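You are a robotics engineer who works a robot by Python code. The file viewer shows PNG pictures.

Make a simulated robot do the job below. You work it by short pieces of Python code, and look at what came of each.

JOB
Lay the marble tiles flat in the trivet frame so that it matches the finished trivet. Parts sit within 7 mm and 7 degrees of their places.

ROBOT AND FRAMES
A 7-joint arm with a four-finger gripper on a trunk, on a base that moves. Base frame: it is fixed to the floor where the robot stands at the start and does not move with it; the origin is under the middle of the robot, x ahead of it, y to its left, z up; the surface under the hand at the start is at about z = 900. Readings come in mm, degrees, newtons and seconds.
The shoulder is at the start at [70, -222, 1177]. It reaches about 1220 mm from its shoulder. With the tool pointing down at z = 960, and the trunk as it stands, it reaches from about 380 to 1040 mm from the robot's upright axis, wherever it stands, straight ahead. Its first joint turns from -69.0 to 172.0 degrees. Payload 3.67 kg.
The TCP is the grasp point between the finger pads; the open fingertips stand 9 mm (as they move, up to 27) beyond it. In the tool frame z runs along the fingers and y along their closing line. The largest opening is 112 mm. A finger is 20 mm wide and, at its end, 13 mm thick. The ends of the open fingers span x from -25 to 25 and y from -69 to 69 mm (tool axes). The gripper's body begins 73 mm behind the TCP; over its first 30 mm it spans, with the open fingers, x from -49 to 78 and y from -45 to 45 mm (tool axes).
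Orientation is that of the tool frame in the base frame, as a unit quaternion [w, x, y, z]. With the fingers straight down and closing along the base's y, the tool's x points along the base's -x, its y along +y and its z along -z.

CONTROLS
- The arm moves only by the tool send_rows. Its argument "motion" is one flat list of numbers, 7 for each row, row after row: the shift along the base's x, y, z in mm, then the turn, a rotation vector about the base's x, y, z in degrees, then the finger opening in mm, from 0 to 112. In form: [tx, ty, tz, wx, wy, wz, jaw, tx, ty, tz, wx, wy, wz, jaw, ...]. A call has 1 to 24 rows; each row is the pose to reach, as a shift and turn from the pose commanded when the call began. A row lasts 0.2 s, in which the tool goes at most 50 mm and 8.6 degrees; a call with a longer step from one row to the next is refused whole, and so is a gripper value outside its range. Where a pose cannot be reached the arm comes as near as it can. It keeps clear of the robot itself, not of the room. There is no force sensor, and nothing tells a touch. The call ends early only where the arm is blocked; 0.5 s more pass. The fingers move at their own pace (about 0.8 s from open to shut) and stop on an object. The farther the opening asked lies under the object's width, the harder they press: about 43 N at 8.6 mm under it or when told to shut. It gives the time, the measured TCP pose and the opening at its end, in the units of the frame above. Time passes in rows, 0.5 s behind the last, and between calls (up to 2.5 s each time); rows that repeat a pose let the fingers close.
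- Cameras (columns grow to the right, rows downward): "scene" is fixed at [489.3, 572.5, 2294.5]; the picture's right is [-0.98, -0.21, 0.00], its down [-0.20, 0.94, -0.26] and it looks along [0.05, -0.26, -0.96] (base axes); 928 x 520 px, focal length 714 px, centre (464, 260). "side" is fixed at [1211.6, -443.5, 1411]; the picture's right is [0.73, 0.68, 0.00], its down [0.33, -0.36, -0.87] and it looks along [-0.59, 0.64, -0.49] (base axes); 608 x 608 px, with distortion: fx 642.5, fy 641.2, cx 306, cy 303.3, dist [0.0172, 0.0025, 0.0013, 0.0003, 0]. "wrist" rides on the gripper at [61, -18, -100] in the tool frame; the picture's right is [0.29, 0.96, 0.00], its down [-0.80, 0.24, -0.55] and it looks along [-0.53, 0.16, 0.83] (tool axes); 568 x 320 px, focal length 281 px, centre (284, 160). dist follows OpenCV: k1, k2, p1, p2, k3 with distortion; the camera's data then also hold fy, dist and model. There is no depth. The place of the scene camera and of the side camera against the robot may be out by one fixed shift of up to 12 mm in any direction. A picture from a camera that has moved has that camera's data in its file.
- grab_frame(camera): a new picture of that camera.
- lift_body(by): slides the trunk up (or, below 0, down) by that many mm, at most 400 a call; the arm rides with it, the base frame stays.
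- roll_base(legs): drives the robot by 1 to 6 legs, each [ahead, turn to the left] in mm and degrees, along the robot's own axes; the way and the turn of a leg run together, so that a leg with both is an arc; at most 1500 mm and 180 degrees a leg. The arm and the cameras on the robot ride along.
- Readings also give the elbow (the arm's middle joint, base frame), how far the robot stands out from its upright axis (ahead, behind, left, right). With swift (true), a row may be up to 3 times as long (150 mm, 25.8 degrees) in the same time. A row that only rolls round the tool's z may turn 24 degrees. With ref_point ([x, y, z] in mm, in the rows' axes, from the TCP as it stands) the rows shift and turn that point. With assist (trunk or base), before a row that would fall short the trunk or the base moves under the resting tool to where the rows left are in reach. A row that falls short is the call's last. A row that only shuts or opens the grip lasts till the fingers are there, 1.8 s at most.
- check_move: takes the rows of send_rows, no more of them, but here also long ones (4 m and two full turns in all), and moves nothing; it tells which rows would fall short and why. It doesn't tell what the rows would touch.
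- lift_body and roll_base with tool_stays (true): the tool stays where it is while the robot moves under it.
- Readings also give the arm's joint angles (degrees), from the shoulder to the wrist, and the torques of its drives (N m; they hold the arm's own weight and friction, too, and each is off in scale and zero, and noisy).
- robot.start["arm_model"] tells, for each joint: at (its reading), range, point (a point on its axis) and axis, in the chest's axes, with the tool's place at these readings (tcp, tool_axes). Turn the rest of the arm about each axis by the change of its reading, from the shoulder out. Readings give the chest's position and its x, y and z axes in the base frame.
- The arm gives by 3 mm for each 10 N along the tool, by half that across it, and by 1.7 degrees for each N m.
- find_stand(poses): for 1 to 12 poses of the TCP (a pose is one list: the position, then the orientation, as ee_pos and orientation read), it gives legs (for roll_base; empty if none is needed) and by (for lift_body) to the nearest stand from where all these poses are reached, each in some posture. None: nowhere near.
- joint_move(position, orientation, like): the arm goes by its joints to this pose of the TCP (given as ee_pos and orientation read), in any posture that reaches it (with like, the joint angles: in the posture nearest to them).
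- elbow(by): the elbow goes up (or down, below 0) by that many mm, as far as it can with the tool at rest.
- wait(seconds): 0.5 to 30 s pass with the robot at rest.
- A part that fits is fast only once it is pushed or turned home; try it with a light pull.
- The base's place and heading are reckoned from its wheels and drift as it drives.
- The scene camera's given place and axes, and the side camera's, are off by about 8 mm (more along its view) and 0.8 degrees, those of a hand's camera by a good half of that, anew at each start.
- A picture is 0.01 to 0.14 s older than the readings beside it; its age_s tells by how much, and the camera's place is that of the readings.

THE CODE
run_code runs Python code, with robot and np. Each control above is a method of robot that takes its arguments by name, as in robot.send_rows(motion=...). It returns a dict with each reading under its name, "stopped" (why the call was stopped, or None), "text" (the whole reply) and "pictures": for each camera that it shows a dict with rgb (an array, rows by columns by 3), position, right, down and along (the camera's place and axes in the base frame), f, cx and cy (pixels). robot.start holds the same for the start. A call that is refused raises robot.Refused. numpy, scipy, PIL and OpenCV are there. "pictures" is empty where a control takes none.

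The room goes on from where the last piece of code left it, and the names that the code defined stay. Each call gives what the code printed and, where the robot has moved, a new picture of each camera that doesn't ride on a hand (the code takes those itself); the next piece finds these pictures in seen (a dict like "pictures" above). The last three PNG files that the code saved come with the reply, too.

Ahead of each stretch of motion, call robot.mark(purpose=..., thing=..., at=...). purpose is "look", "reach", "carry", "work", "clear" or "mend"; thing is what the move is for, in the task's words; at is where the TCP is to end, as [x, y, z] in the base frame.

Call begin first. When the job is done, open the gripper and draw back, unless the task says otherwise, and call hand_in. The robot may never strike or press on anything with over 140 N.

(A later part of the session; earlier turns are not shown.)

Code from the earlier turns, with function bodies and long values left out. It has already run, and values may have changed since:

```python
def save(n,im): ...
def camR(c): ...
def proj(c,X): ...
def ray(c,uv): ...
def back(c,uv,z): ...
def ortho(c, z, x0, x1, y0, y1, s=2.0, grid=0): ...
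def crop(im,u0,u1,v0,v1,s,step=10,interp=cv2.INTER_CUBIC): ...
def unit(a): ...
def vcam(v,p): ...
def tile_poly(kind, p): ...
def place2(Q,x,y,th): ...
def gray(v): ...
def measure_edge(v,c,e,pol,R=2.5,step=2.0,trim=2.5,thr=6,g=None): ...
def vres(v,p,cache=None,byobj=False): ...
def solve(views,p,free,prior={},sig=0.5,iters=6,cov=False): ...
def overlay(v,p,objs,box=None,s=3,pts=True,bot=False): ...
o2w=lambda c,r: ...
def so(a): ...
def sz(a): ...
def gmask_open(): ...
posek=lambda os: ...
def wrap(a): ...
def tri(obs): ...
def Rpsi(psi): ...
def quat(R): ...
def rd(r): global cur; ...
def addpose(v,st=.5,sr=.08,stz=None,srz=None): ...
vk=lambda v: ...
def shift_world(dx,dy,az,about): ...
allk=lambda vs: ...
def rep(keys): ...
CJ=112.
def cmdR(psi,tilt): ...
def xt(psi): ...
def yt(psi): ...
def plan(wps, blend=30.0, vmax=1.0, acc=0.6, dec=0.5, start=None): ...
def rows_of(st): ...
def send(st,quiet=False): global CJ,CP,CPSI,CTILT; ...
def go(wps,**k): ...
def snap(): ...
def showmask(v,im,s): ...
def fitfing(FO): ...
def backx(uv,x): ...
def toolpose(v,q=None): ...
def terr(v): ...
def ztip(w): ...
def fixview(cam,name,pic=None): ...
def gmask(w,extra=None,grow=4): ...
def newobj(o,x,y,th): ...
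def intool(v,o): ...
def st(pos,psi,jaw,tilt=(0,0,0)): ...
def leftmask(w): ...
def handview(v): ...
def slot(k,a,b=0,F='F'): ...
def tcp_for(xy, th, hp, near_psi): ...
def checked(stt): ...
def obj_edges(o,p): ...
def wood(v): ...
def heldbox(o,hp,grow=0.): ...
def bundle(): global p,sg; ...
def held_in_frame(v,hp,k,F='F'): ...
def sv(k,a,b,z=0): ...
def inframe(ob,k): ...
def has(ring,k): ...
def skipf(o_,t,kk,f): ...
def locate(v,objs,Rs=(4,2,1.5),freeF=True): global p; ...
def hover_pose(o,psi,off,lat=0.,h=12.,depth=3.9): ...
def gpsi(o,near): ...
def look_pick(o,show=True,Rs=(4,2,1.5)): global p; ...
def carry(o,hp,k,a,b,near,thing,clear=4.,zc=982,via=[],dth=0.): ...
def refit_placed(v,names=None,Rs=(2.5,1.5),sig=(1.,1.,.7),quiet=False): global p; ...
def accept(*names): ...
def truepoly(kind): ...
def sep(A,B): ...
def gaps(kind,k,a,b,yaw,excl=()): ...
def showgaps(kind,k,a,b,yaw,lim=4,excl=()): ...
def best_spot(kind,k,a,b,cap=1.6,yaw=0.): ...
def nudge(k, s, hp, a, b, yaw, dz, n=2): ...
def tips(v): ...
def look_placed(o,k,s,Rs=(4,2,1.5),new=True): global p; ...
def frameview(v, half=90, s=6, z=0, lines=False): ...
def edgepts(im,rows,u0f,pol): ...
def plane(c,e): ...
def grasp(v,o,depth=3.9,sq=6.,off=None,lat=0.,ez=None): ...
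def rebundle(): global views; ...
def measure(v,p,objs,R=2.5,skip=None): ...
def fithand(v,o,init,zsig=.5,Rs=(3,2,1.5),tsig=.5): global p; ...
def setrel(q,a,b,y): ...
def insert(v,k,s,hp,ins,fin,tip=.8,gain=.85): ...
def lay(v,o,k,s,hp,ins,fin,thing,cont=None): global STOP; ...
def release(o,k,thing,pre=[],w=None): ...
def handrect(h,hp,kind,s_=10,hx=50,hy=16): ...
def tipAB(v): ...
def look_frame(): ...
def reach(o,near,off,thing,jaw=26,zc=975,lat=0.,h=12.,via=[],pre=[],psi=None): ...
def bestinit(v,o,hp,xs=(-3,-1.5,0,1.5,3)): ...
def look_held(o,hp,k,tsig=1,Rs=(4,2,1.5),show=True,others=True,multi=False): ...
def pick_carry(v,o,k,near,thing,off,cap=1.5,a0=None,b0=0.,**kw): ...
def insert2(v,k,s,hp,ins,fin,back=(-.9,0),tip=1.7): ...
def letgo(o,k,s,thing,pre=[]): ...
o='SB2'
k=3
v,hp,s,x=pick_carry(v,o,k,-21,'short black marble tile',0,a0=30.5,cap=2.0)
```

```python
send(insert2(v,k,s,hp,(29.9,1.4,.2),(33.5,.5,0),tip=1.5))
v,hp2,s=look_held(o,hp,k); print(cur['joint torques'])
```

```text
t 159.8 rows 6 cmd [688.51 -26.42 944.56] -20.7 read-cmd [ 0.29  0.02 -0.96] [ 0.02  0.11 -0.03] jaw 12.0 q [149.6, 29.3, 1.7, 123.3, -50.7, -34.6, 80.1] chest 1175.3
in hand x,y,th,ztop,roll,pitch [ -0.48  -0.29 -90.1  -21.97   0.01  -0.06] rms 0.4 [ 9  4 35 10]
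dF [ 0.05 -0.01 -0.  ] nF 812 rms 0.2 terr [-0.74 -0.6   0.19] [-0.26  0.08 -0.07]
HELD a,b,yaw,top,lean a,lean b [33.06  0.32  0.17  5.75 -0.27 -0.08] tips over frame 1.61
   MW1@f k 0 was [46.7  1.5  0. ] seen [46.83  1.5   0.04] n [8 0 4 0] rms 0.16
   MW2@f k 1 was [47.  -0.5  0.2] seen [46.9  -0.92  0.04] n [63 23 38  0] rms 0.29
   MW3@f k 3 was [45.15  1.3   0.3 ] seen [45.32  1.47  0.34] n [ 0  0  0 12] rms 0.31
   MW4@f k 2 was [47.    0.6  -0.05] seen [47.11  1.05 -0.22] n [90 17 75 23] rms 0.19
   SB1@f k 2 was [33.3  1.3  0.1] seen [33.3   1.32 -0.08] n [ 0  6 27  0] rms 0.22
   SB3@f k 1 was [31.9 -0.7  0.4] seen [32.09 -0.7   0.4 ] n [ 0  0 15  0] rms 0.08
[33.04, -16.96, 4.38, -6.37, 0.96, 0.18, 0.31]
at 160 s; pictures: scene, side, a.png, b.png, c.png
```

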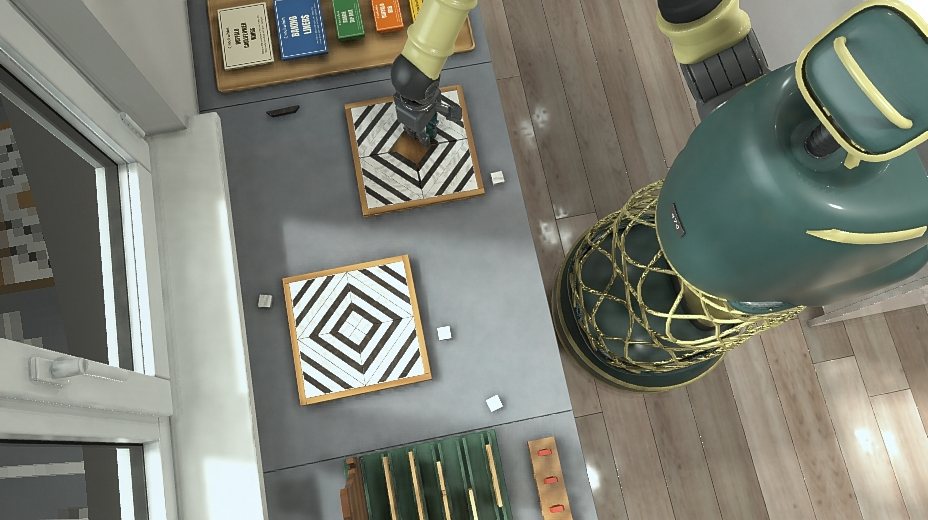

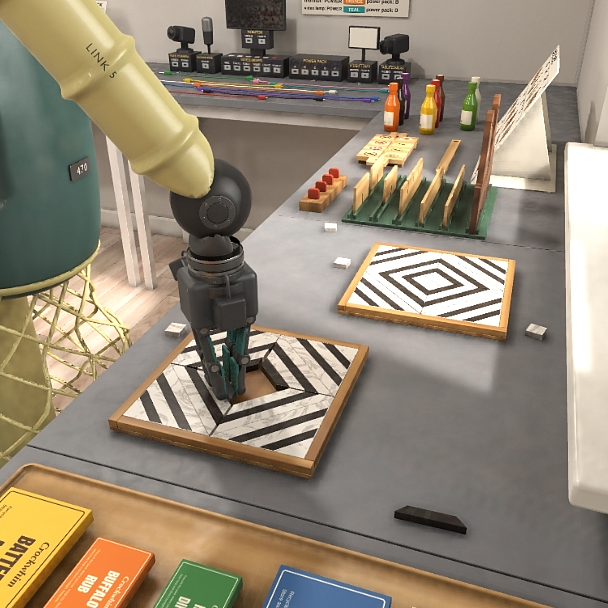

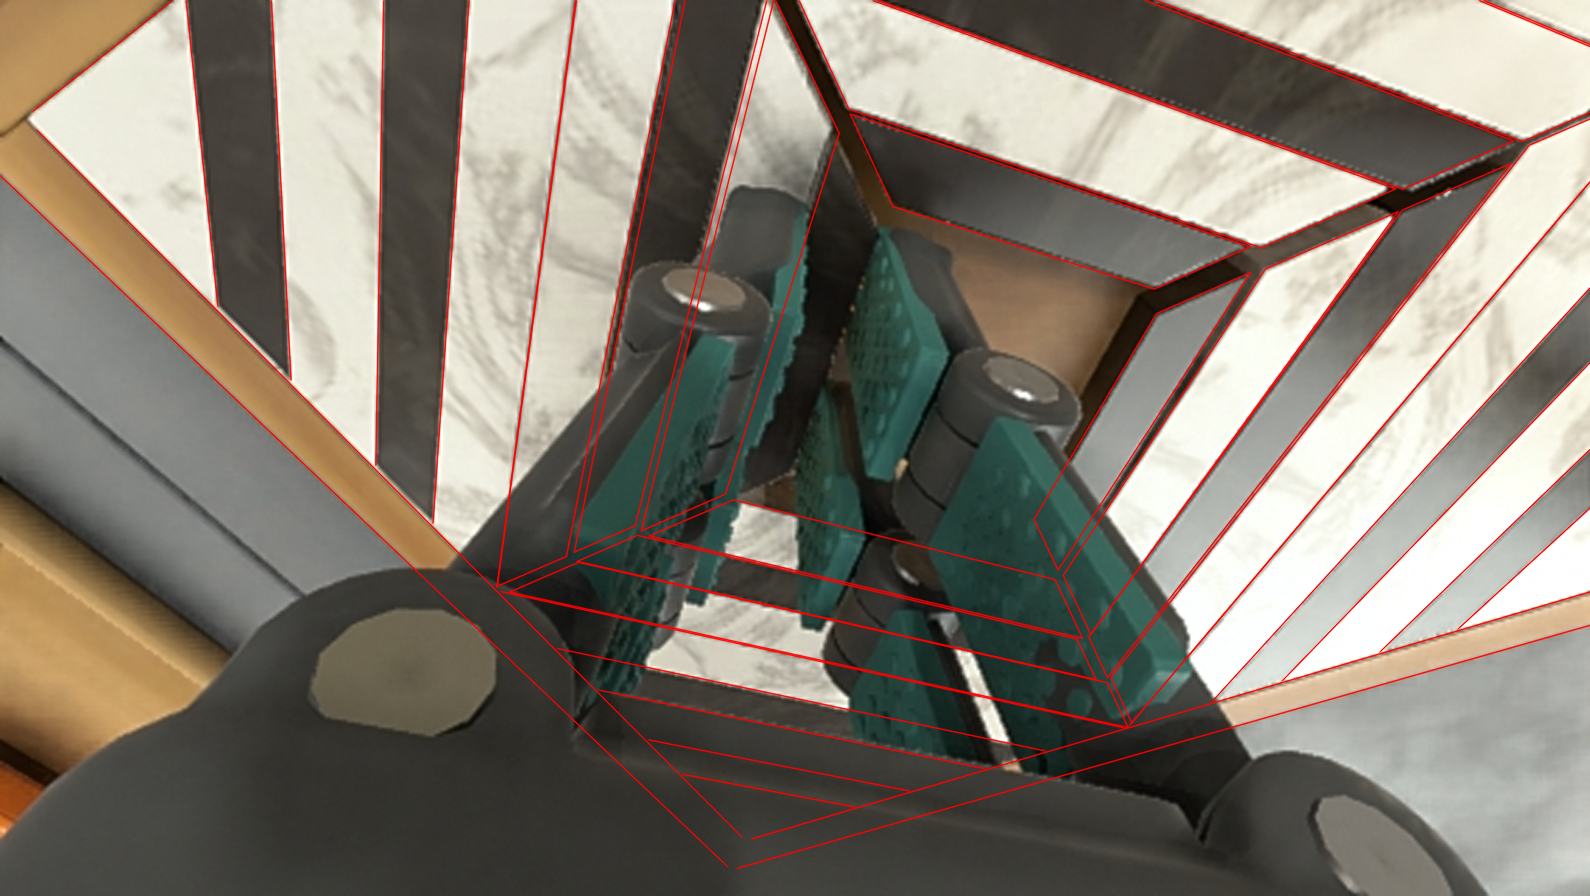

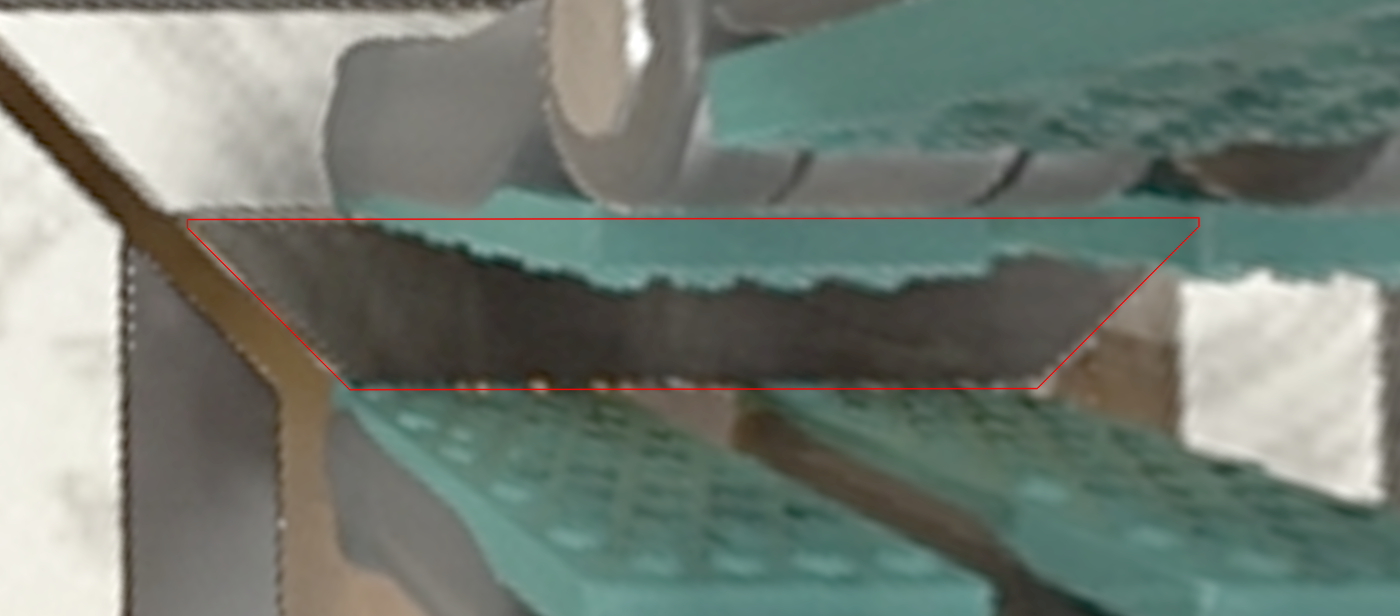

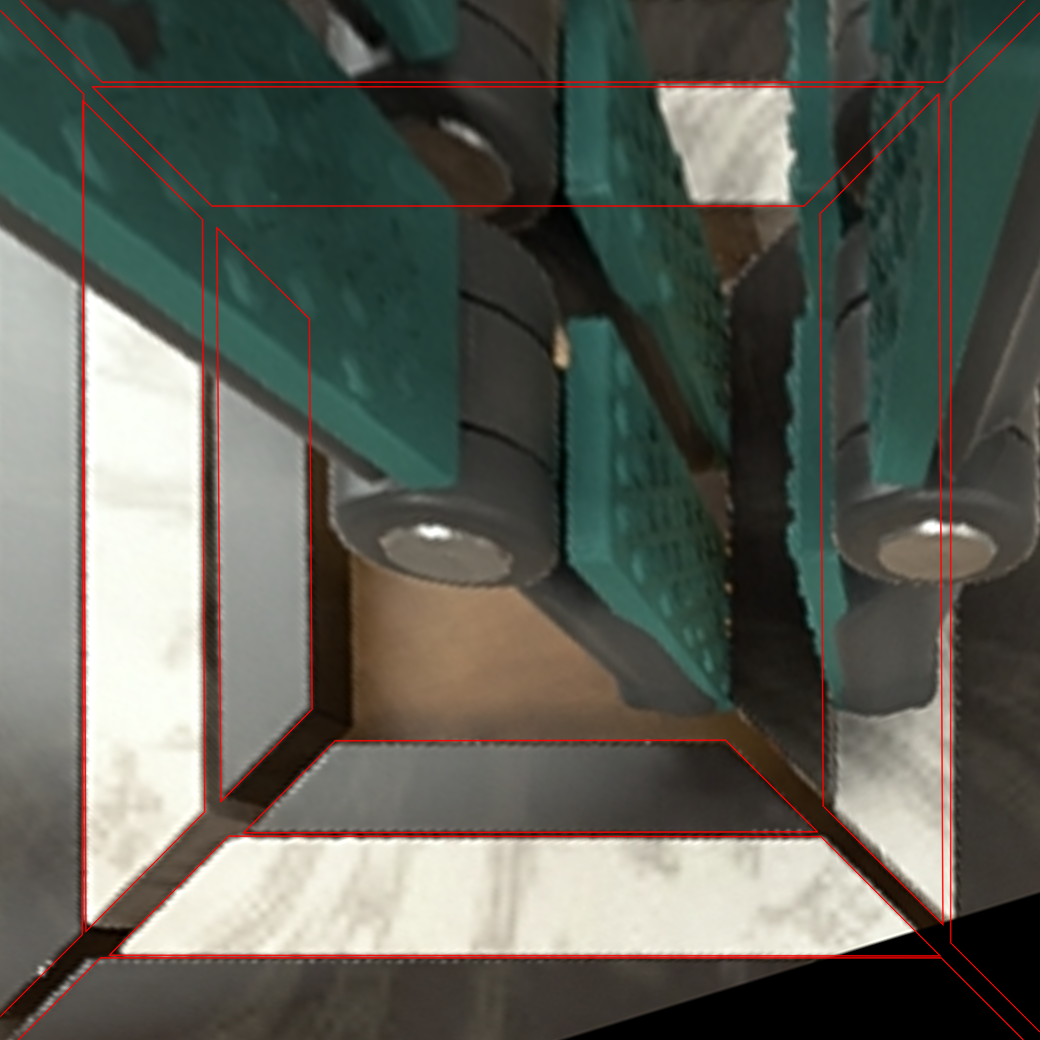

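```python
setrel('MW3@f',46.8,1.5,0); setrel('LB2@f',60.4,-.3,0); setrel('MW2@f',46.95,-.8,.1); setrel('MW4@f',47.05,.9,-.15)
v=letgo(o,k,s,'short black marble tile')
```

```text
t 161.5 rows 3 cmd [688.51 -26.42 956.56] -20.7 read-cmd [ 0.79 -0.38 -1.36] [-0.09  0.13 -0.03] jaw 24.4 q [150.8, 29.4, 1.9, 123.3, -49.8, -35.8, 79.4] chest 1175.3
dF [-0.03  0.15 -0.  ] nF 870 rms 0.18 terr [-0.7   0.08 -0.35] [-0.27  0.12 -0.07]
   SB2@f k 3 was [33.06  0.32  0.17] seen [31.58  0.38  0.19] n [ 0  9 39  0] rms 0.28
   LW3@f k 1 was [73.5  1.   0. ] seen [73.31  0.85  0.03] n [99 19 80  0] rms 0.29
   LW2@f k 2 was [73.4 -0.  -0.1] seen [73.74  0.31 -0.32] n [22  0 55 20] rms 0.26
   LW4@f k 0 was [73.1   1.45  0.  ] seen [73.19  1.45  0.05] n [24  0 23  0] rms 0.26
   LW1@f k 3 was [73.44  0.04 -0.04] seen [73.2   0.04  0.25] n [47  0 38  0] rms 0.2
   MW1@f k 0 was [46.7  1.5  0. ] seen [46.87  1.5   0.04] n [20  0 14  0] rms 0.11
   MW2@f k 1 was [46.95 -0.8   0.1 ] seen [46.92 -0.83  0.  ] n [56 21 29  0] rms 0.22
   MW3@f k 3 was [46.8  1.5  0. ] seen [45.76  1.33 -0.27] n [13  0  5 13] rms 0.18
   MW4@f k 2 was [47.05  0.9  -0.15] seen [47.11  1.02 -0.19] n [81 15 70 21] rms 0.19
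   SB1@f k 2 was [33.3  1.3  0.1] seen [33.39  1.3   0.03] n [ 0  0 19  0] rms 0.24
   SB3@f k 1 was [31.9 -0.7  0.4] seen [32.08 -0.7   0.41] n [ 0  0 15  0] rms 0.1
gaps at [31.58  0.38  0.19] {'MW1@f': 2.84, 'MW3@f': 1.46, 'MW4@f': 3.86, 'SB1@f': 1.92}
at 162 s; pictures: scene, side, a.png, b.png, c.png
```

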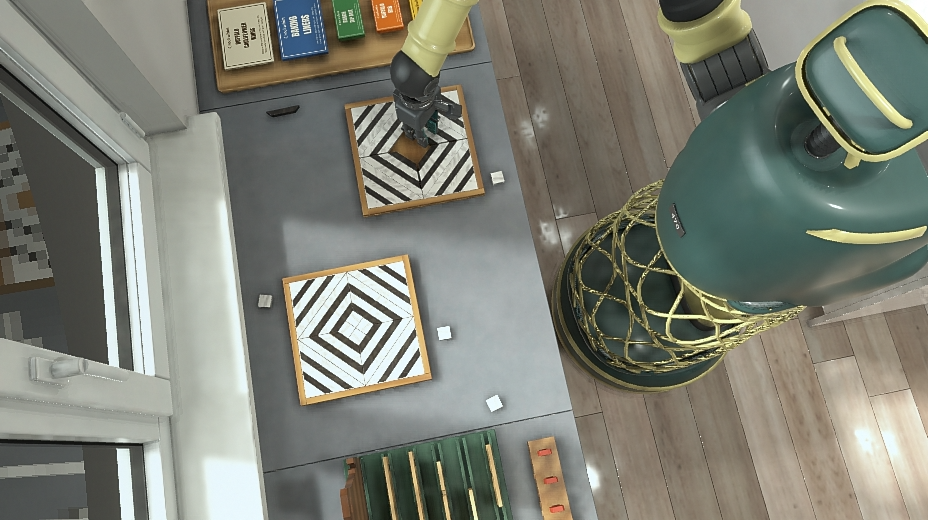

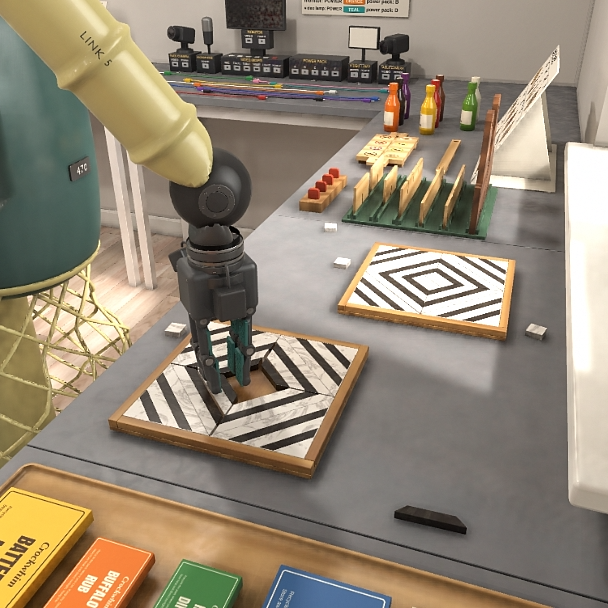

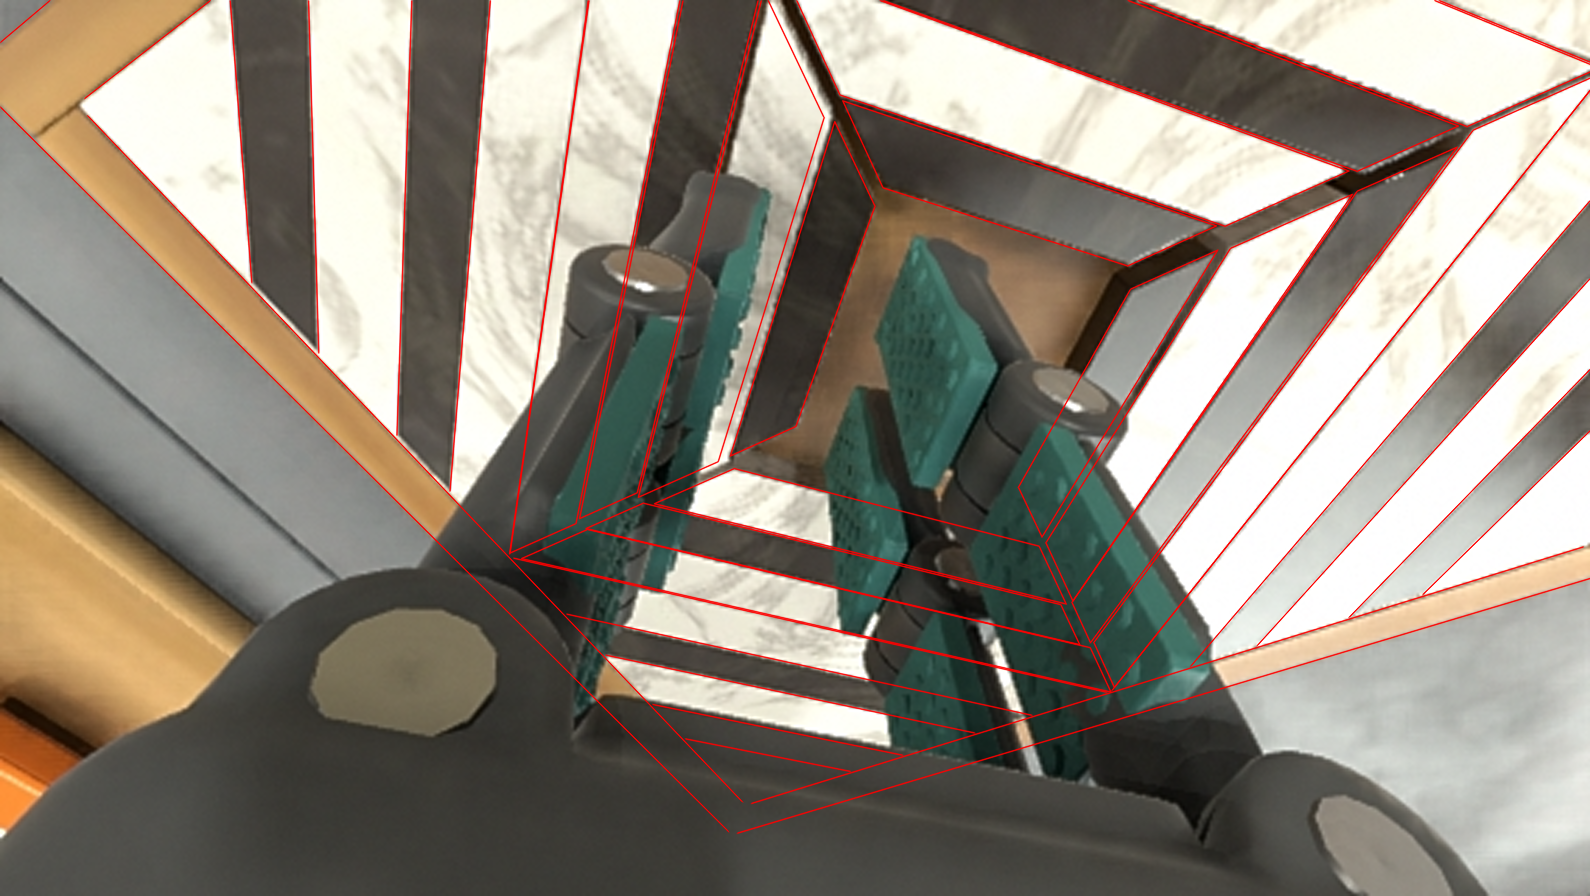

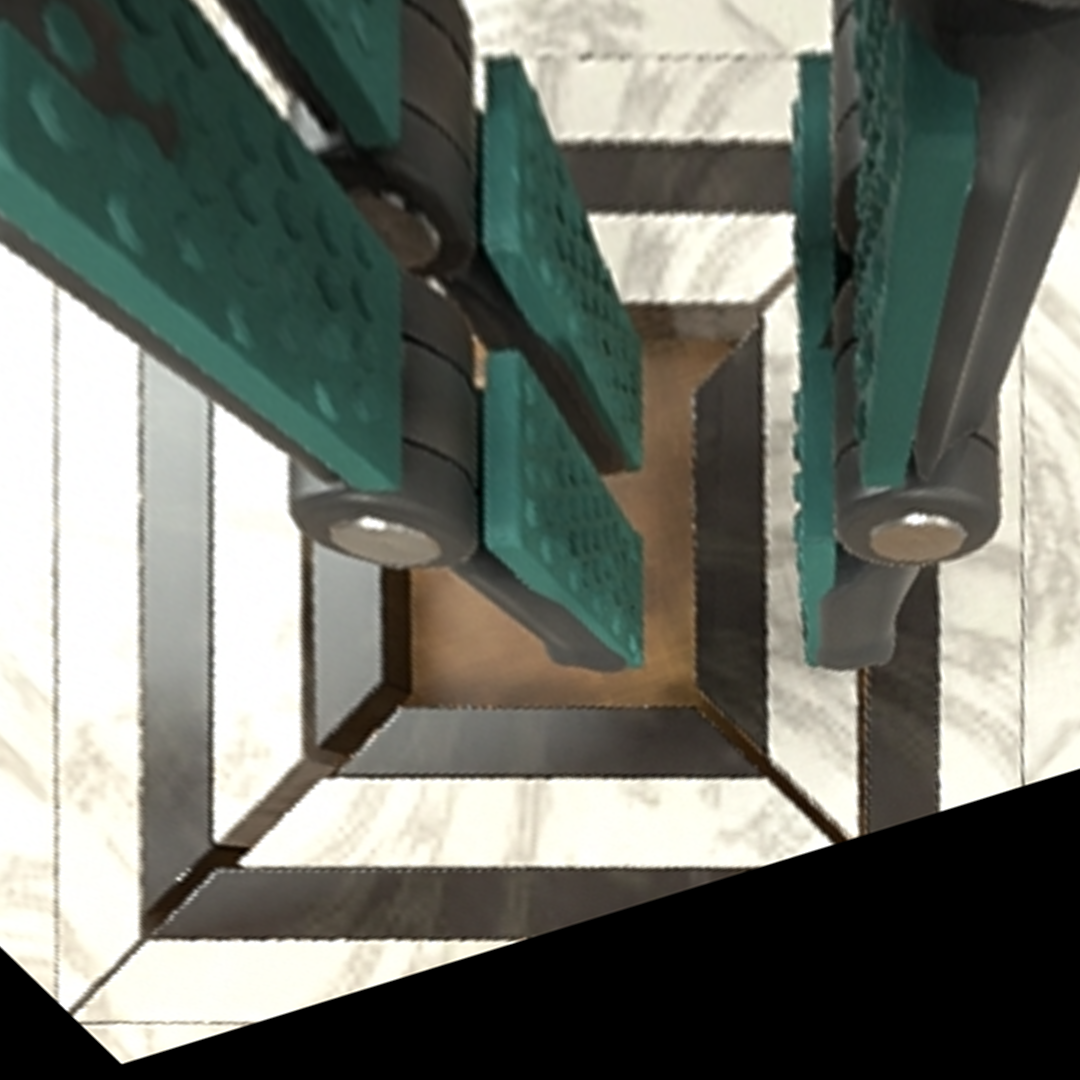

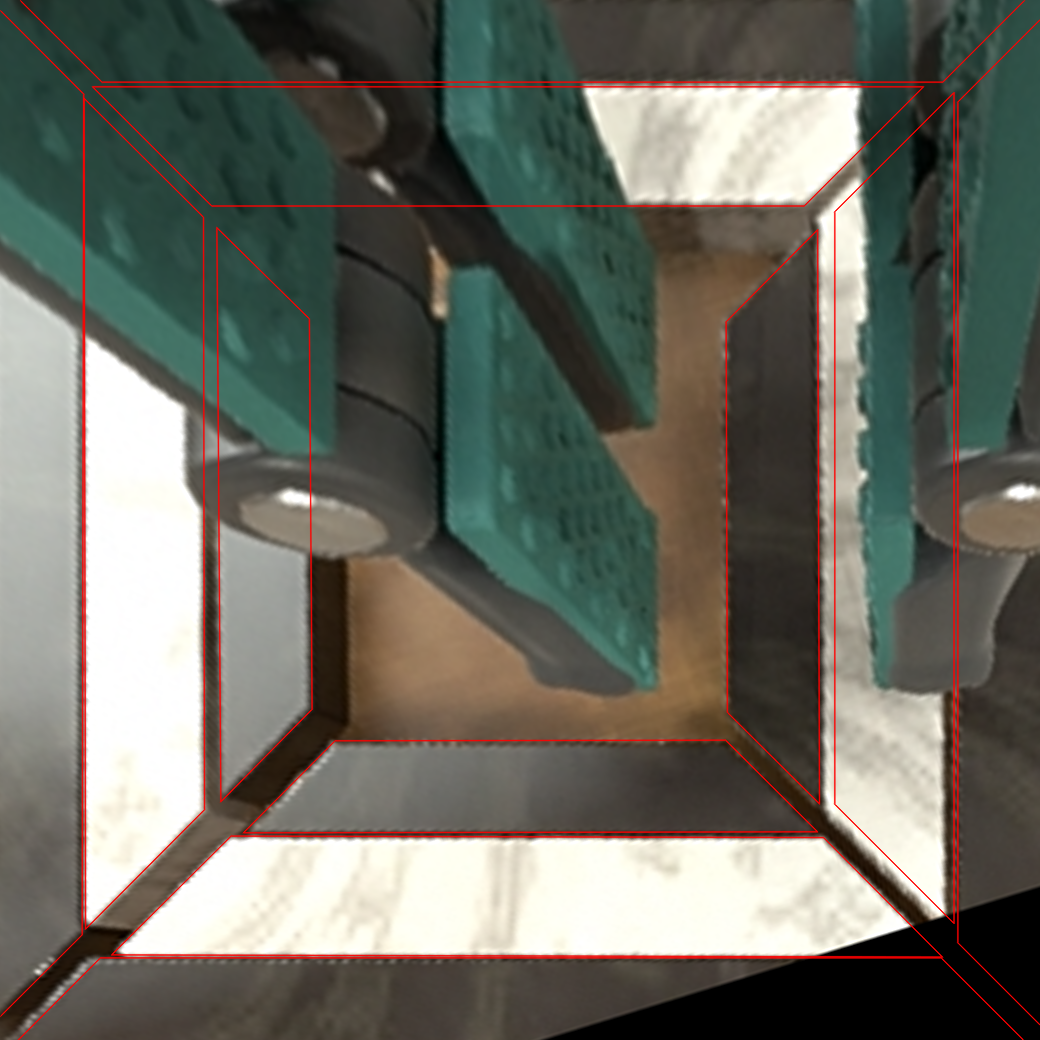

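```python
setrel('SB2@f',31.6,.4,.3); setrel('MW3@f',45.3,1.3,.35); setrel('SB3@f',32.0,-.7,.4); setrel('MW1@f',46.8,1.5,0)
o='SB4'; reach(o,26,0,'short black marble tile',jaw=CJ)
v=look_pick(o)
```

```text
t 163.9 rows 10 cmd [989.08 -19.9  942.35] 26.13 read-cmd [ 0.92 -0.9   1.45] [-0.25  0.06 -0.  ] jaw 24.4 q [123.8, 38.5, 23.6, 75.7, -48.7, -60.4, 12.3] chest 1177.3
SB4 moved [1.25 1.86 0.04] n 115 rms 0.33 0.33 in tool [-2.99  1.76 37.02] yaw err 0.05 terr [-0.68 -1.06  3.45] [-0.27 -0.02 -0.01] sd z 0.36
at 164 s; pictures: scene, side, a.png
```

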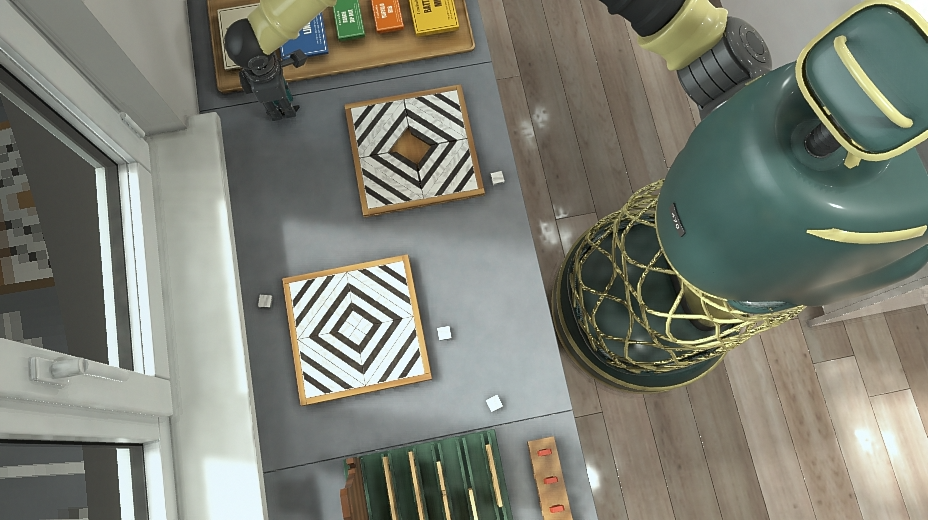

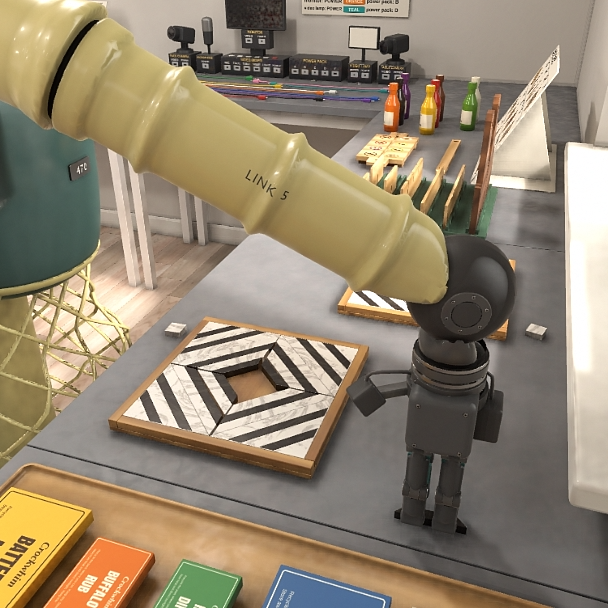

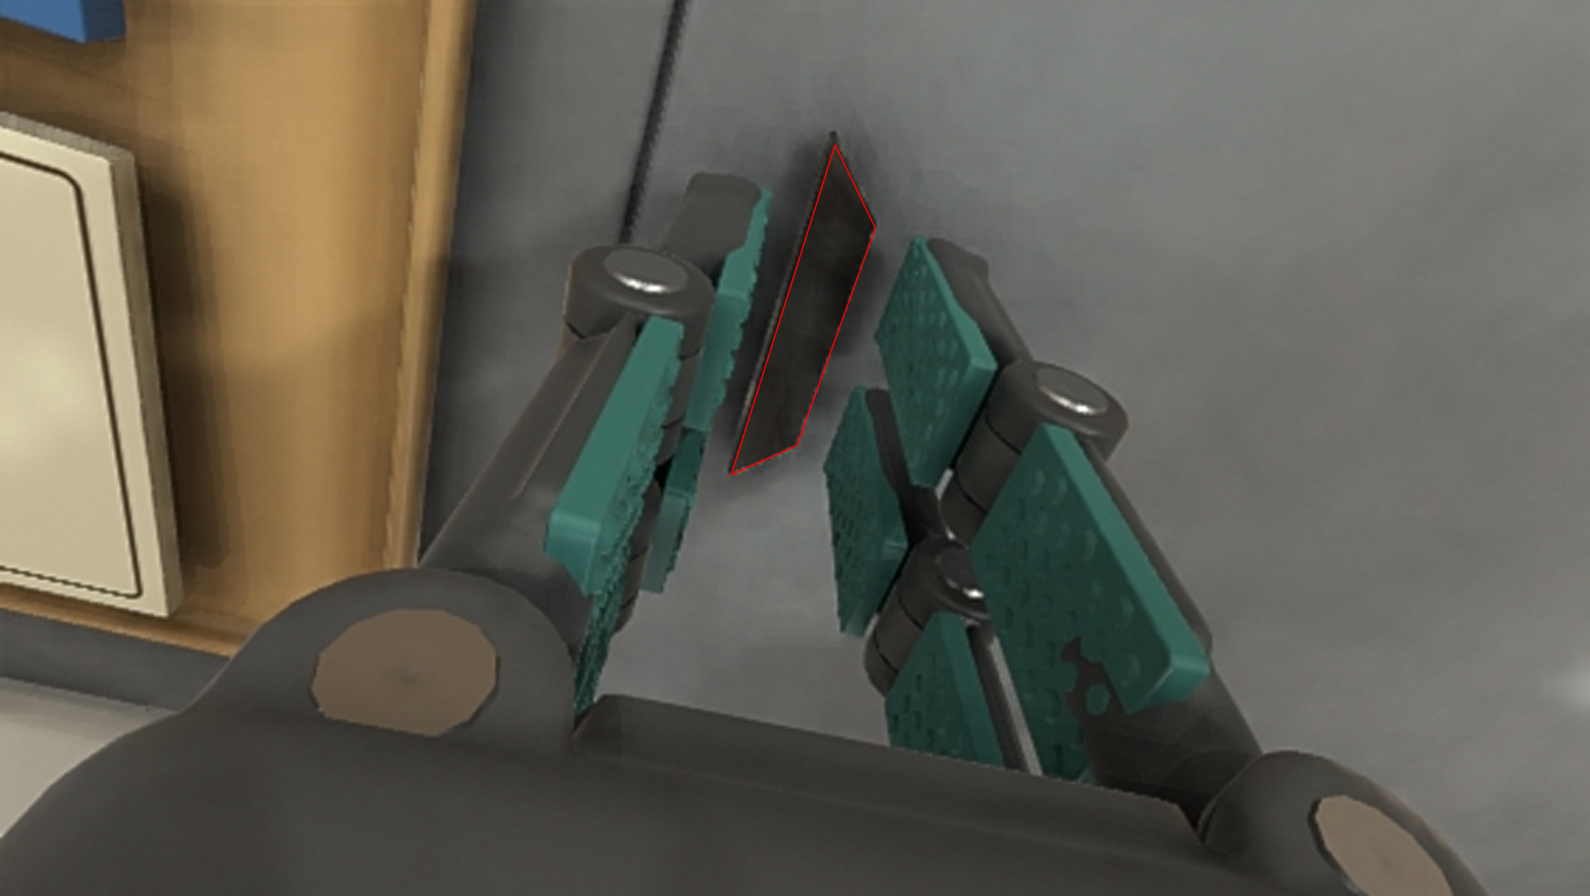

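```python
k=0; x=best_spot('SB',k,31.8,0,cap=2.0)
hp=grasp(v,o,off=0,depth=4.1,ez=1.6)
carry(o,hp,k,x[0],x[1],69,'short black marble tile',clear=3.5)
v,hp,s=look_held(o,hp,k,multi=True); showgaps(o[:2],k,*s[:3])
```

```text
gaps at [31.91  0.23 -0.  ] {'MW1@f': 1.26, 'MW2@f': 3.11, 'MW3@f': 1.63, 'SB3@f': 1.29, 'SB2@f': 1.3}
t 165.3 rows 4 cmd [991.   -17.01 929.16] 26.18 read-cmd [ 1.5   1.31 -0.76] [-0.14  0.09 -0.05] jaw 12.2 q [122.2, 38.6, 24.8, 75.0, -49.4, -60.2, 12.6] chest 1177.1
t 167.7 rows 10 cmd [728.62  -7.3  951.55] 68.96 read-cmd [-0.02  2.   -1.75] [0.03 0.16 0.01] jaw 12.2 q [142.1, 46.7, 19.9, 117.4, -67.7, -54.1, 1.4] chest 1177.1
starts [(10, -2.46), (15, -1.43), (15, -1.4), (0, 1.52), (0, 3.02)]
in hand x,y,th,ztop,roll,pitch [ -1.43  -0.2  -90.09 -21.92   0.01   0.29] rms 0.43 [10  4 42 11]
dF [0.18 0.01 0.01] nF 872 rms 0.29 terr [-1.99 -0.64 -0.38] [ 0.06  0.19 -0.04]
HELD a,b,yaw,top,lean a,lean b [30.33 -2.33 -0.13 12.21  0.21  0.3 ] tips over frame 8.01
   MW1@f k 0 was [46.8  1.5  0. ] seen [46.95  1.67 -0.11] n [41  0 10 21] rms 0.18
   MW3@f k 3 was [45.3   1.3   0.35] seen [45.16  1.27  0.54] n [95 19 66 22] rms 0.2
   MW4@f k 2 was [47.05  0.9  -0.15] seen [46.83  0.46  0.14] n [60 22 36  0] rms 0.29
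   SB1@f k 2 was [33.3  1.3  0.1] seen [33.45  1.3   0.06] n [ 0  0 15  0] rms 0.12
   SB2@f k 3 was [31.6  0.4  0.3] seen [31.51  0.4   0.36] n [ 0  0 35  0] rms 0.19
gaps at [30.33 -2.33 -0.13] {'MW1@f': 2.76, 'MW3@f': -0.93, 'SB3@f': 2.02, 'SB2@f': -1.69}
at 168 s; pictures: scene, side, a.png, b.png, c.png
```

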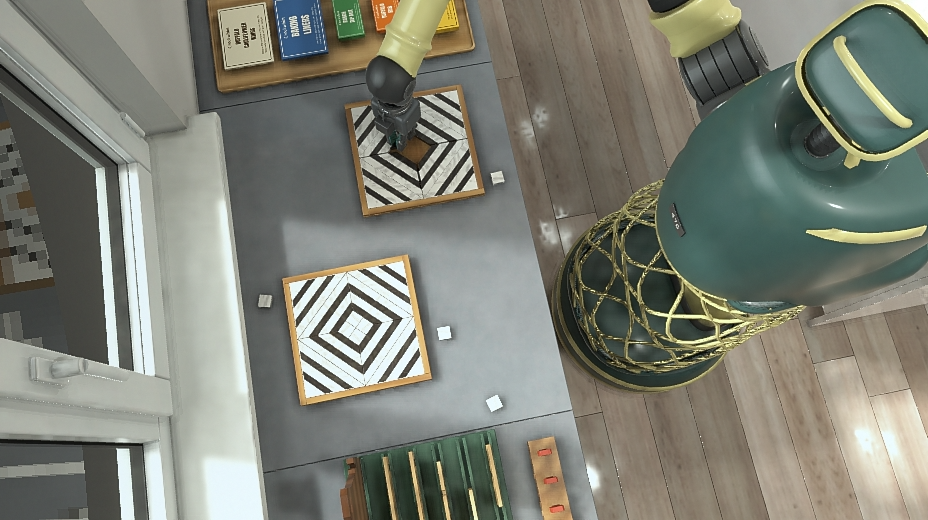

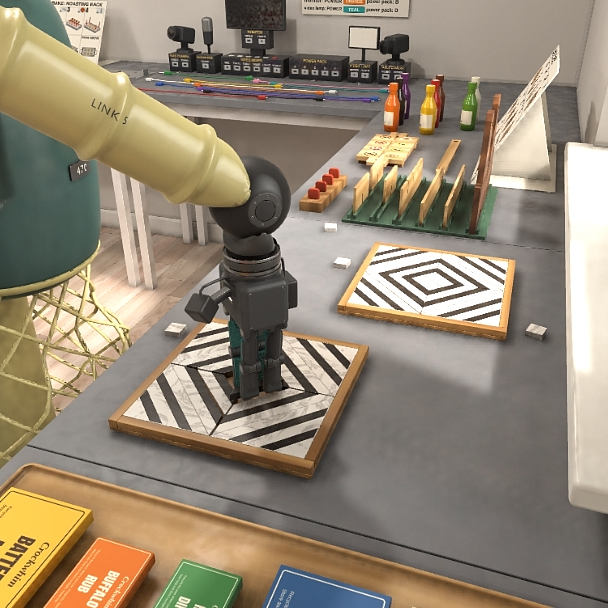

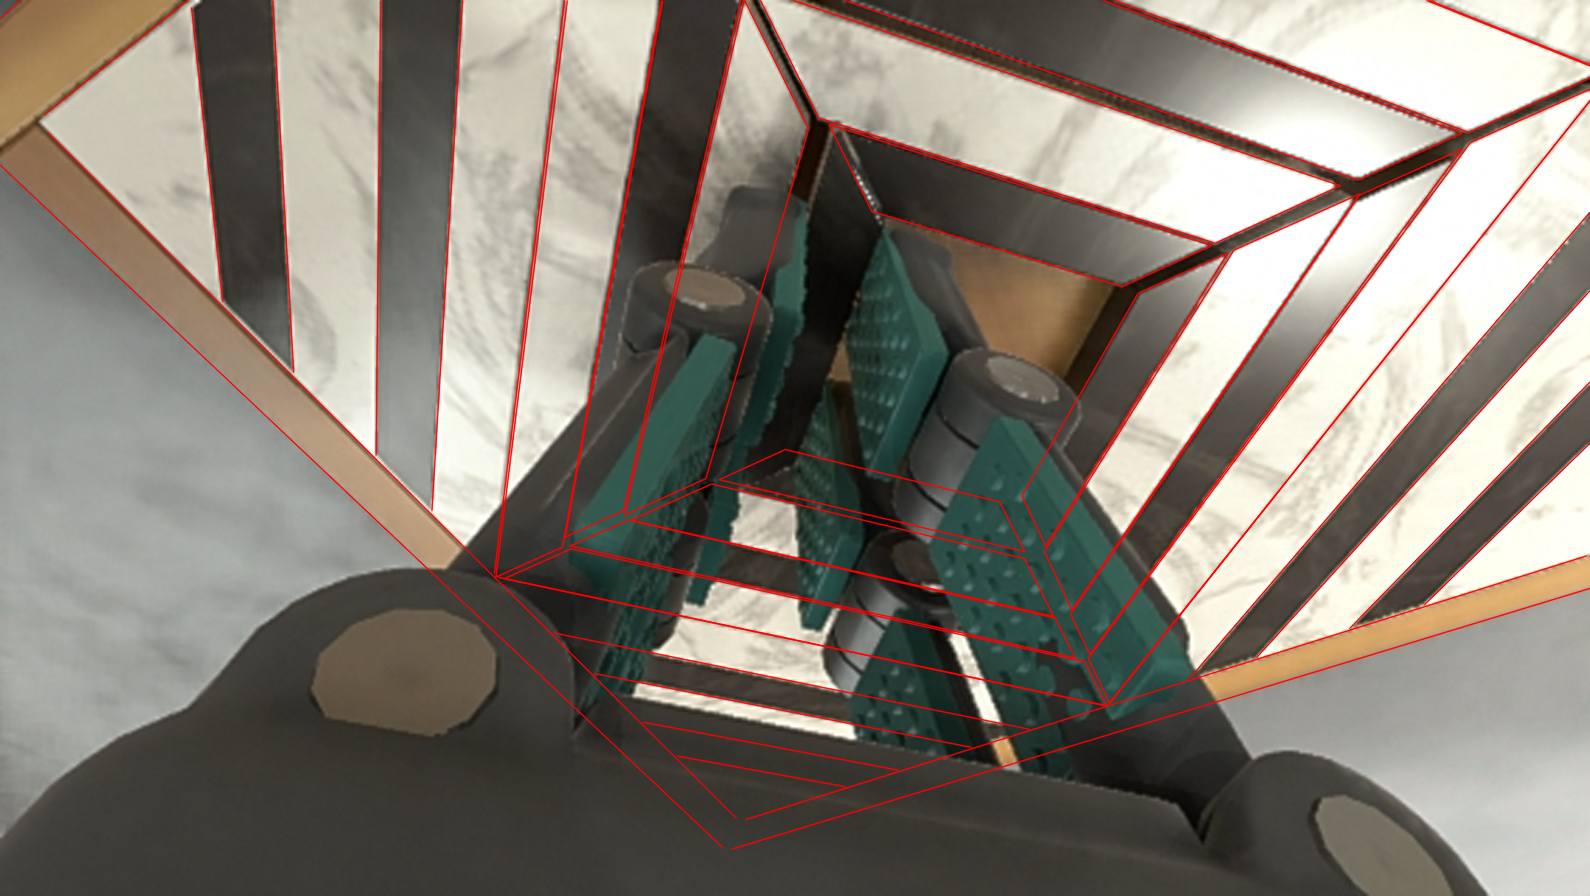

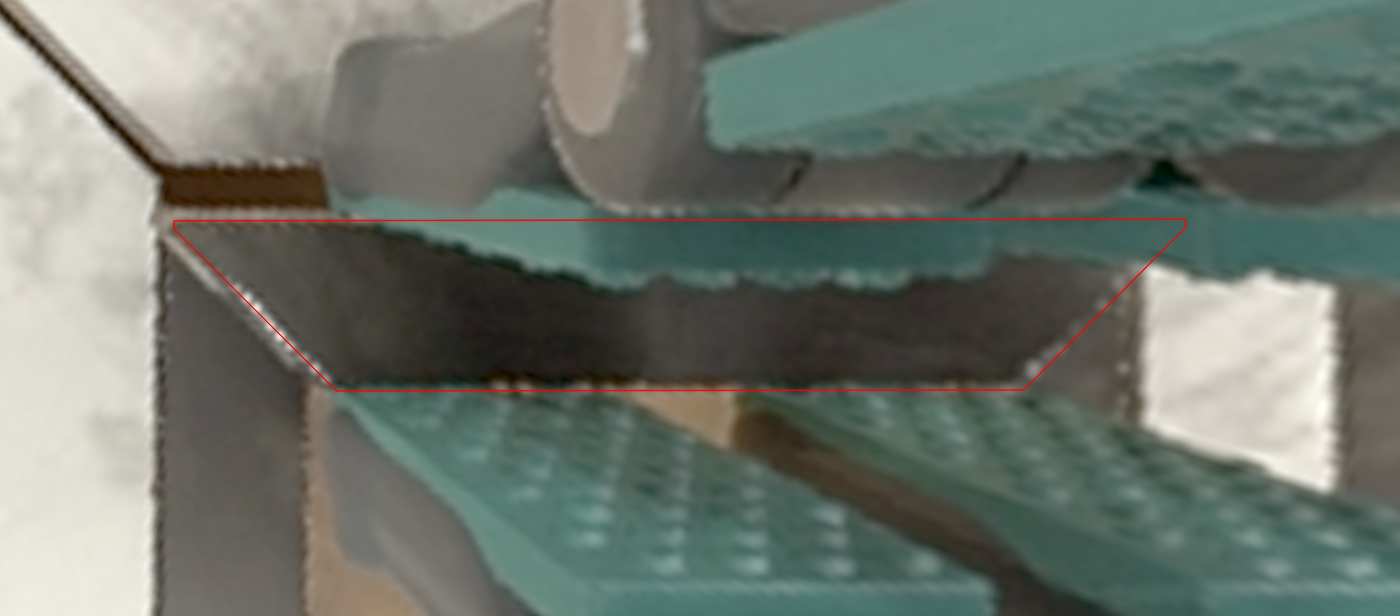

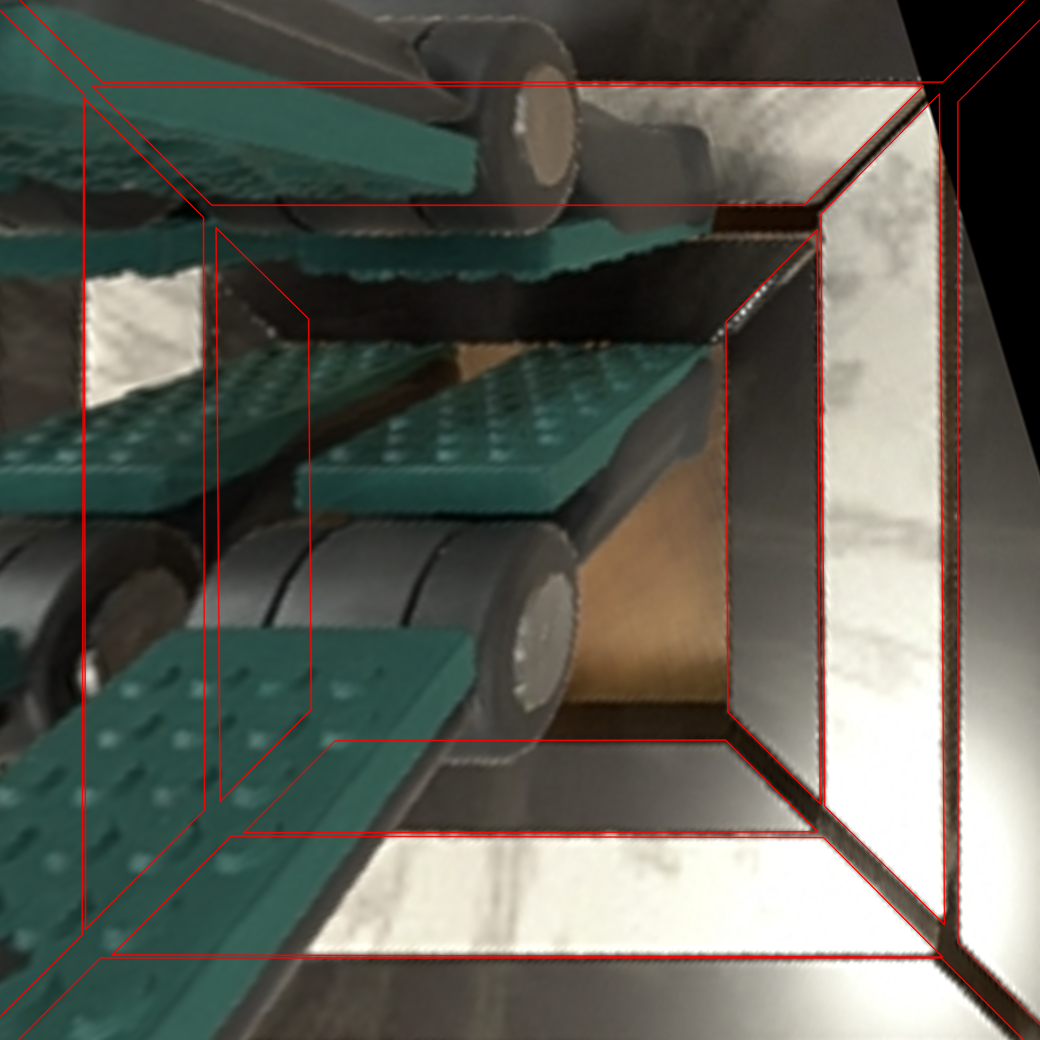

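```python
send(nudge(k,s,hp,*(s[:3]+.8*(x-s[:3])),-1.0,n=1))
v,hp,s=look_held(o,hp,k); showgaps(o[:2],k,*s[:3])
```

```text
t 168.2 rows 1 cmd [730.53  -5.85 950.55] 69.06 read-cmd [ 0.57 -0.25 -1.35] [-0.13  0.19 -0.09] jaw 12.2 q [141.7, 46.5, 20.0, 117.1, -67.6, -54.0, 1.2] chest 1177.0
in hand x,y,th,ztop,roll,pitch [ -1.44  -0.21 -90.09 -21.86   0.01   0.23] rms 0.43 [10  4 41 11]
dF [ 0.12  0.04 -0.  ] nF 856 rms 0.29 terr [-1.39 -0.19 -1.3 ] [ 0.01  0.21 -0.14]
HELD a,b,yaw,top,lean a,lean b [32.    0.32 -0.12 10.36  0.22  0.3 ] tips over frame 6.1
   MW1@f k 0 was [46.8  1.5  0. ] seen [47.01  1.58 -0.15] n [38  0 13  9] rms 0.31
   MW3@f k 3 was [45.3   1.3   0.35] seen [45.28  1.43  0.36] n [89 17 73 22] rms 0.33
   MW4@f k 2 was [47.05  0.9  -0.15] seen [46.83  0.51  0.14] n [65 22 41  0] rms 0.3
   SB1@f k 2 was [33.3  1.3  0.1] seen [33.43  1.3   0.12] n [ 0  0 18  0] rms 0.12
   SB2@f k 3 was [31.6  0.4  0.3] seen [31.48 -0.17  0.29] n [ 0 14 38  0] rms 0.21
gaps at [32.    0.32 -0.12] {'MW1@f': 1.09, 'MW2@f': 3.03, 'MW3@f': 1.7, 'SB3@f': 1.32, 'SB2@f': 1.37}
at 168 s; pictures: scene, side, a.png, b.png, c.png
```

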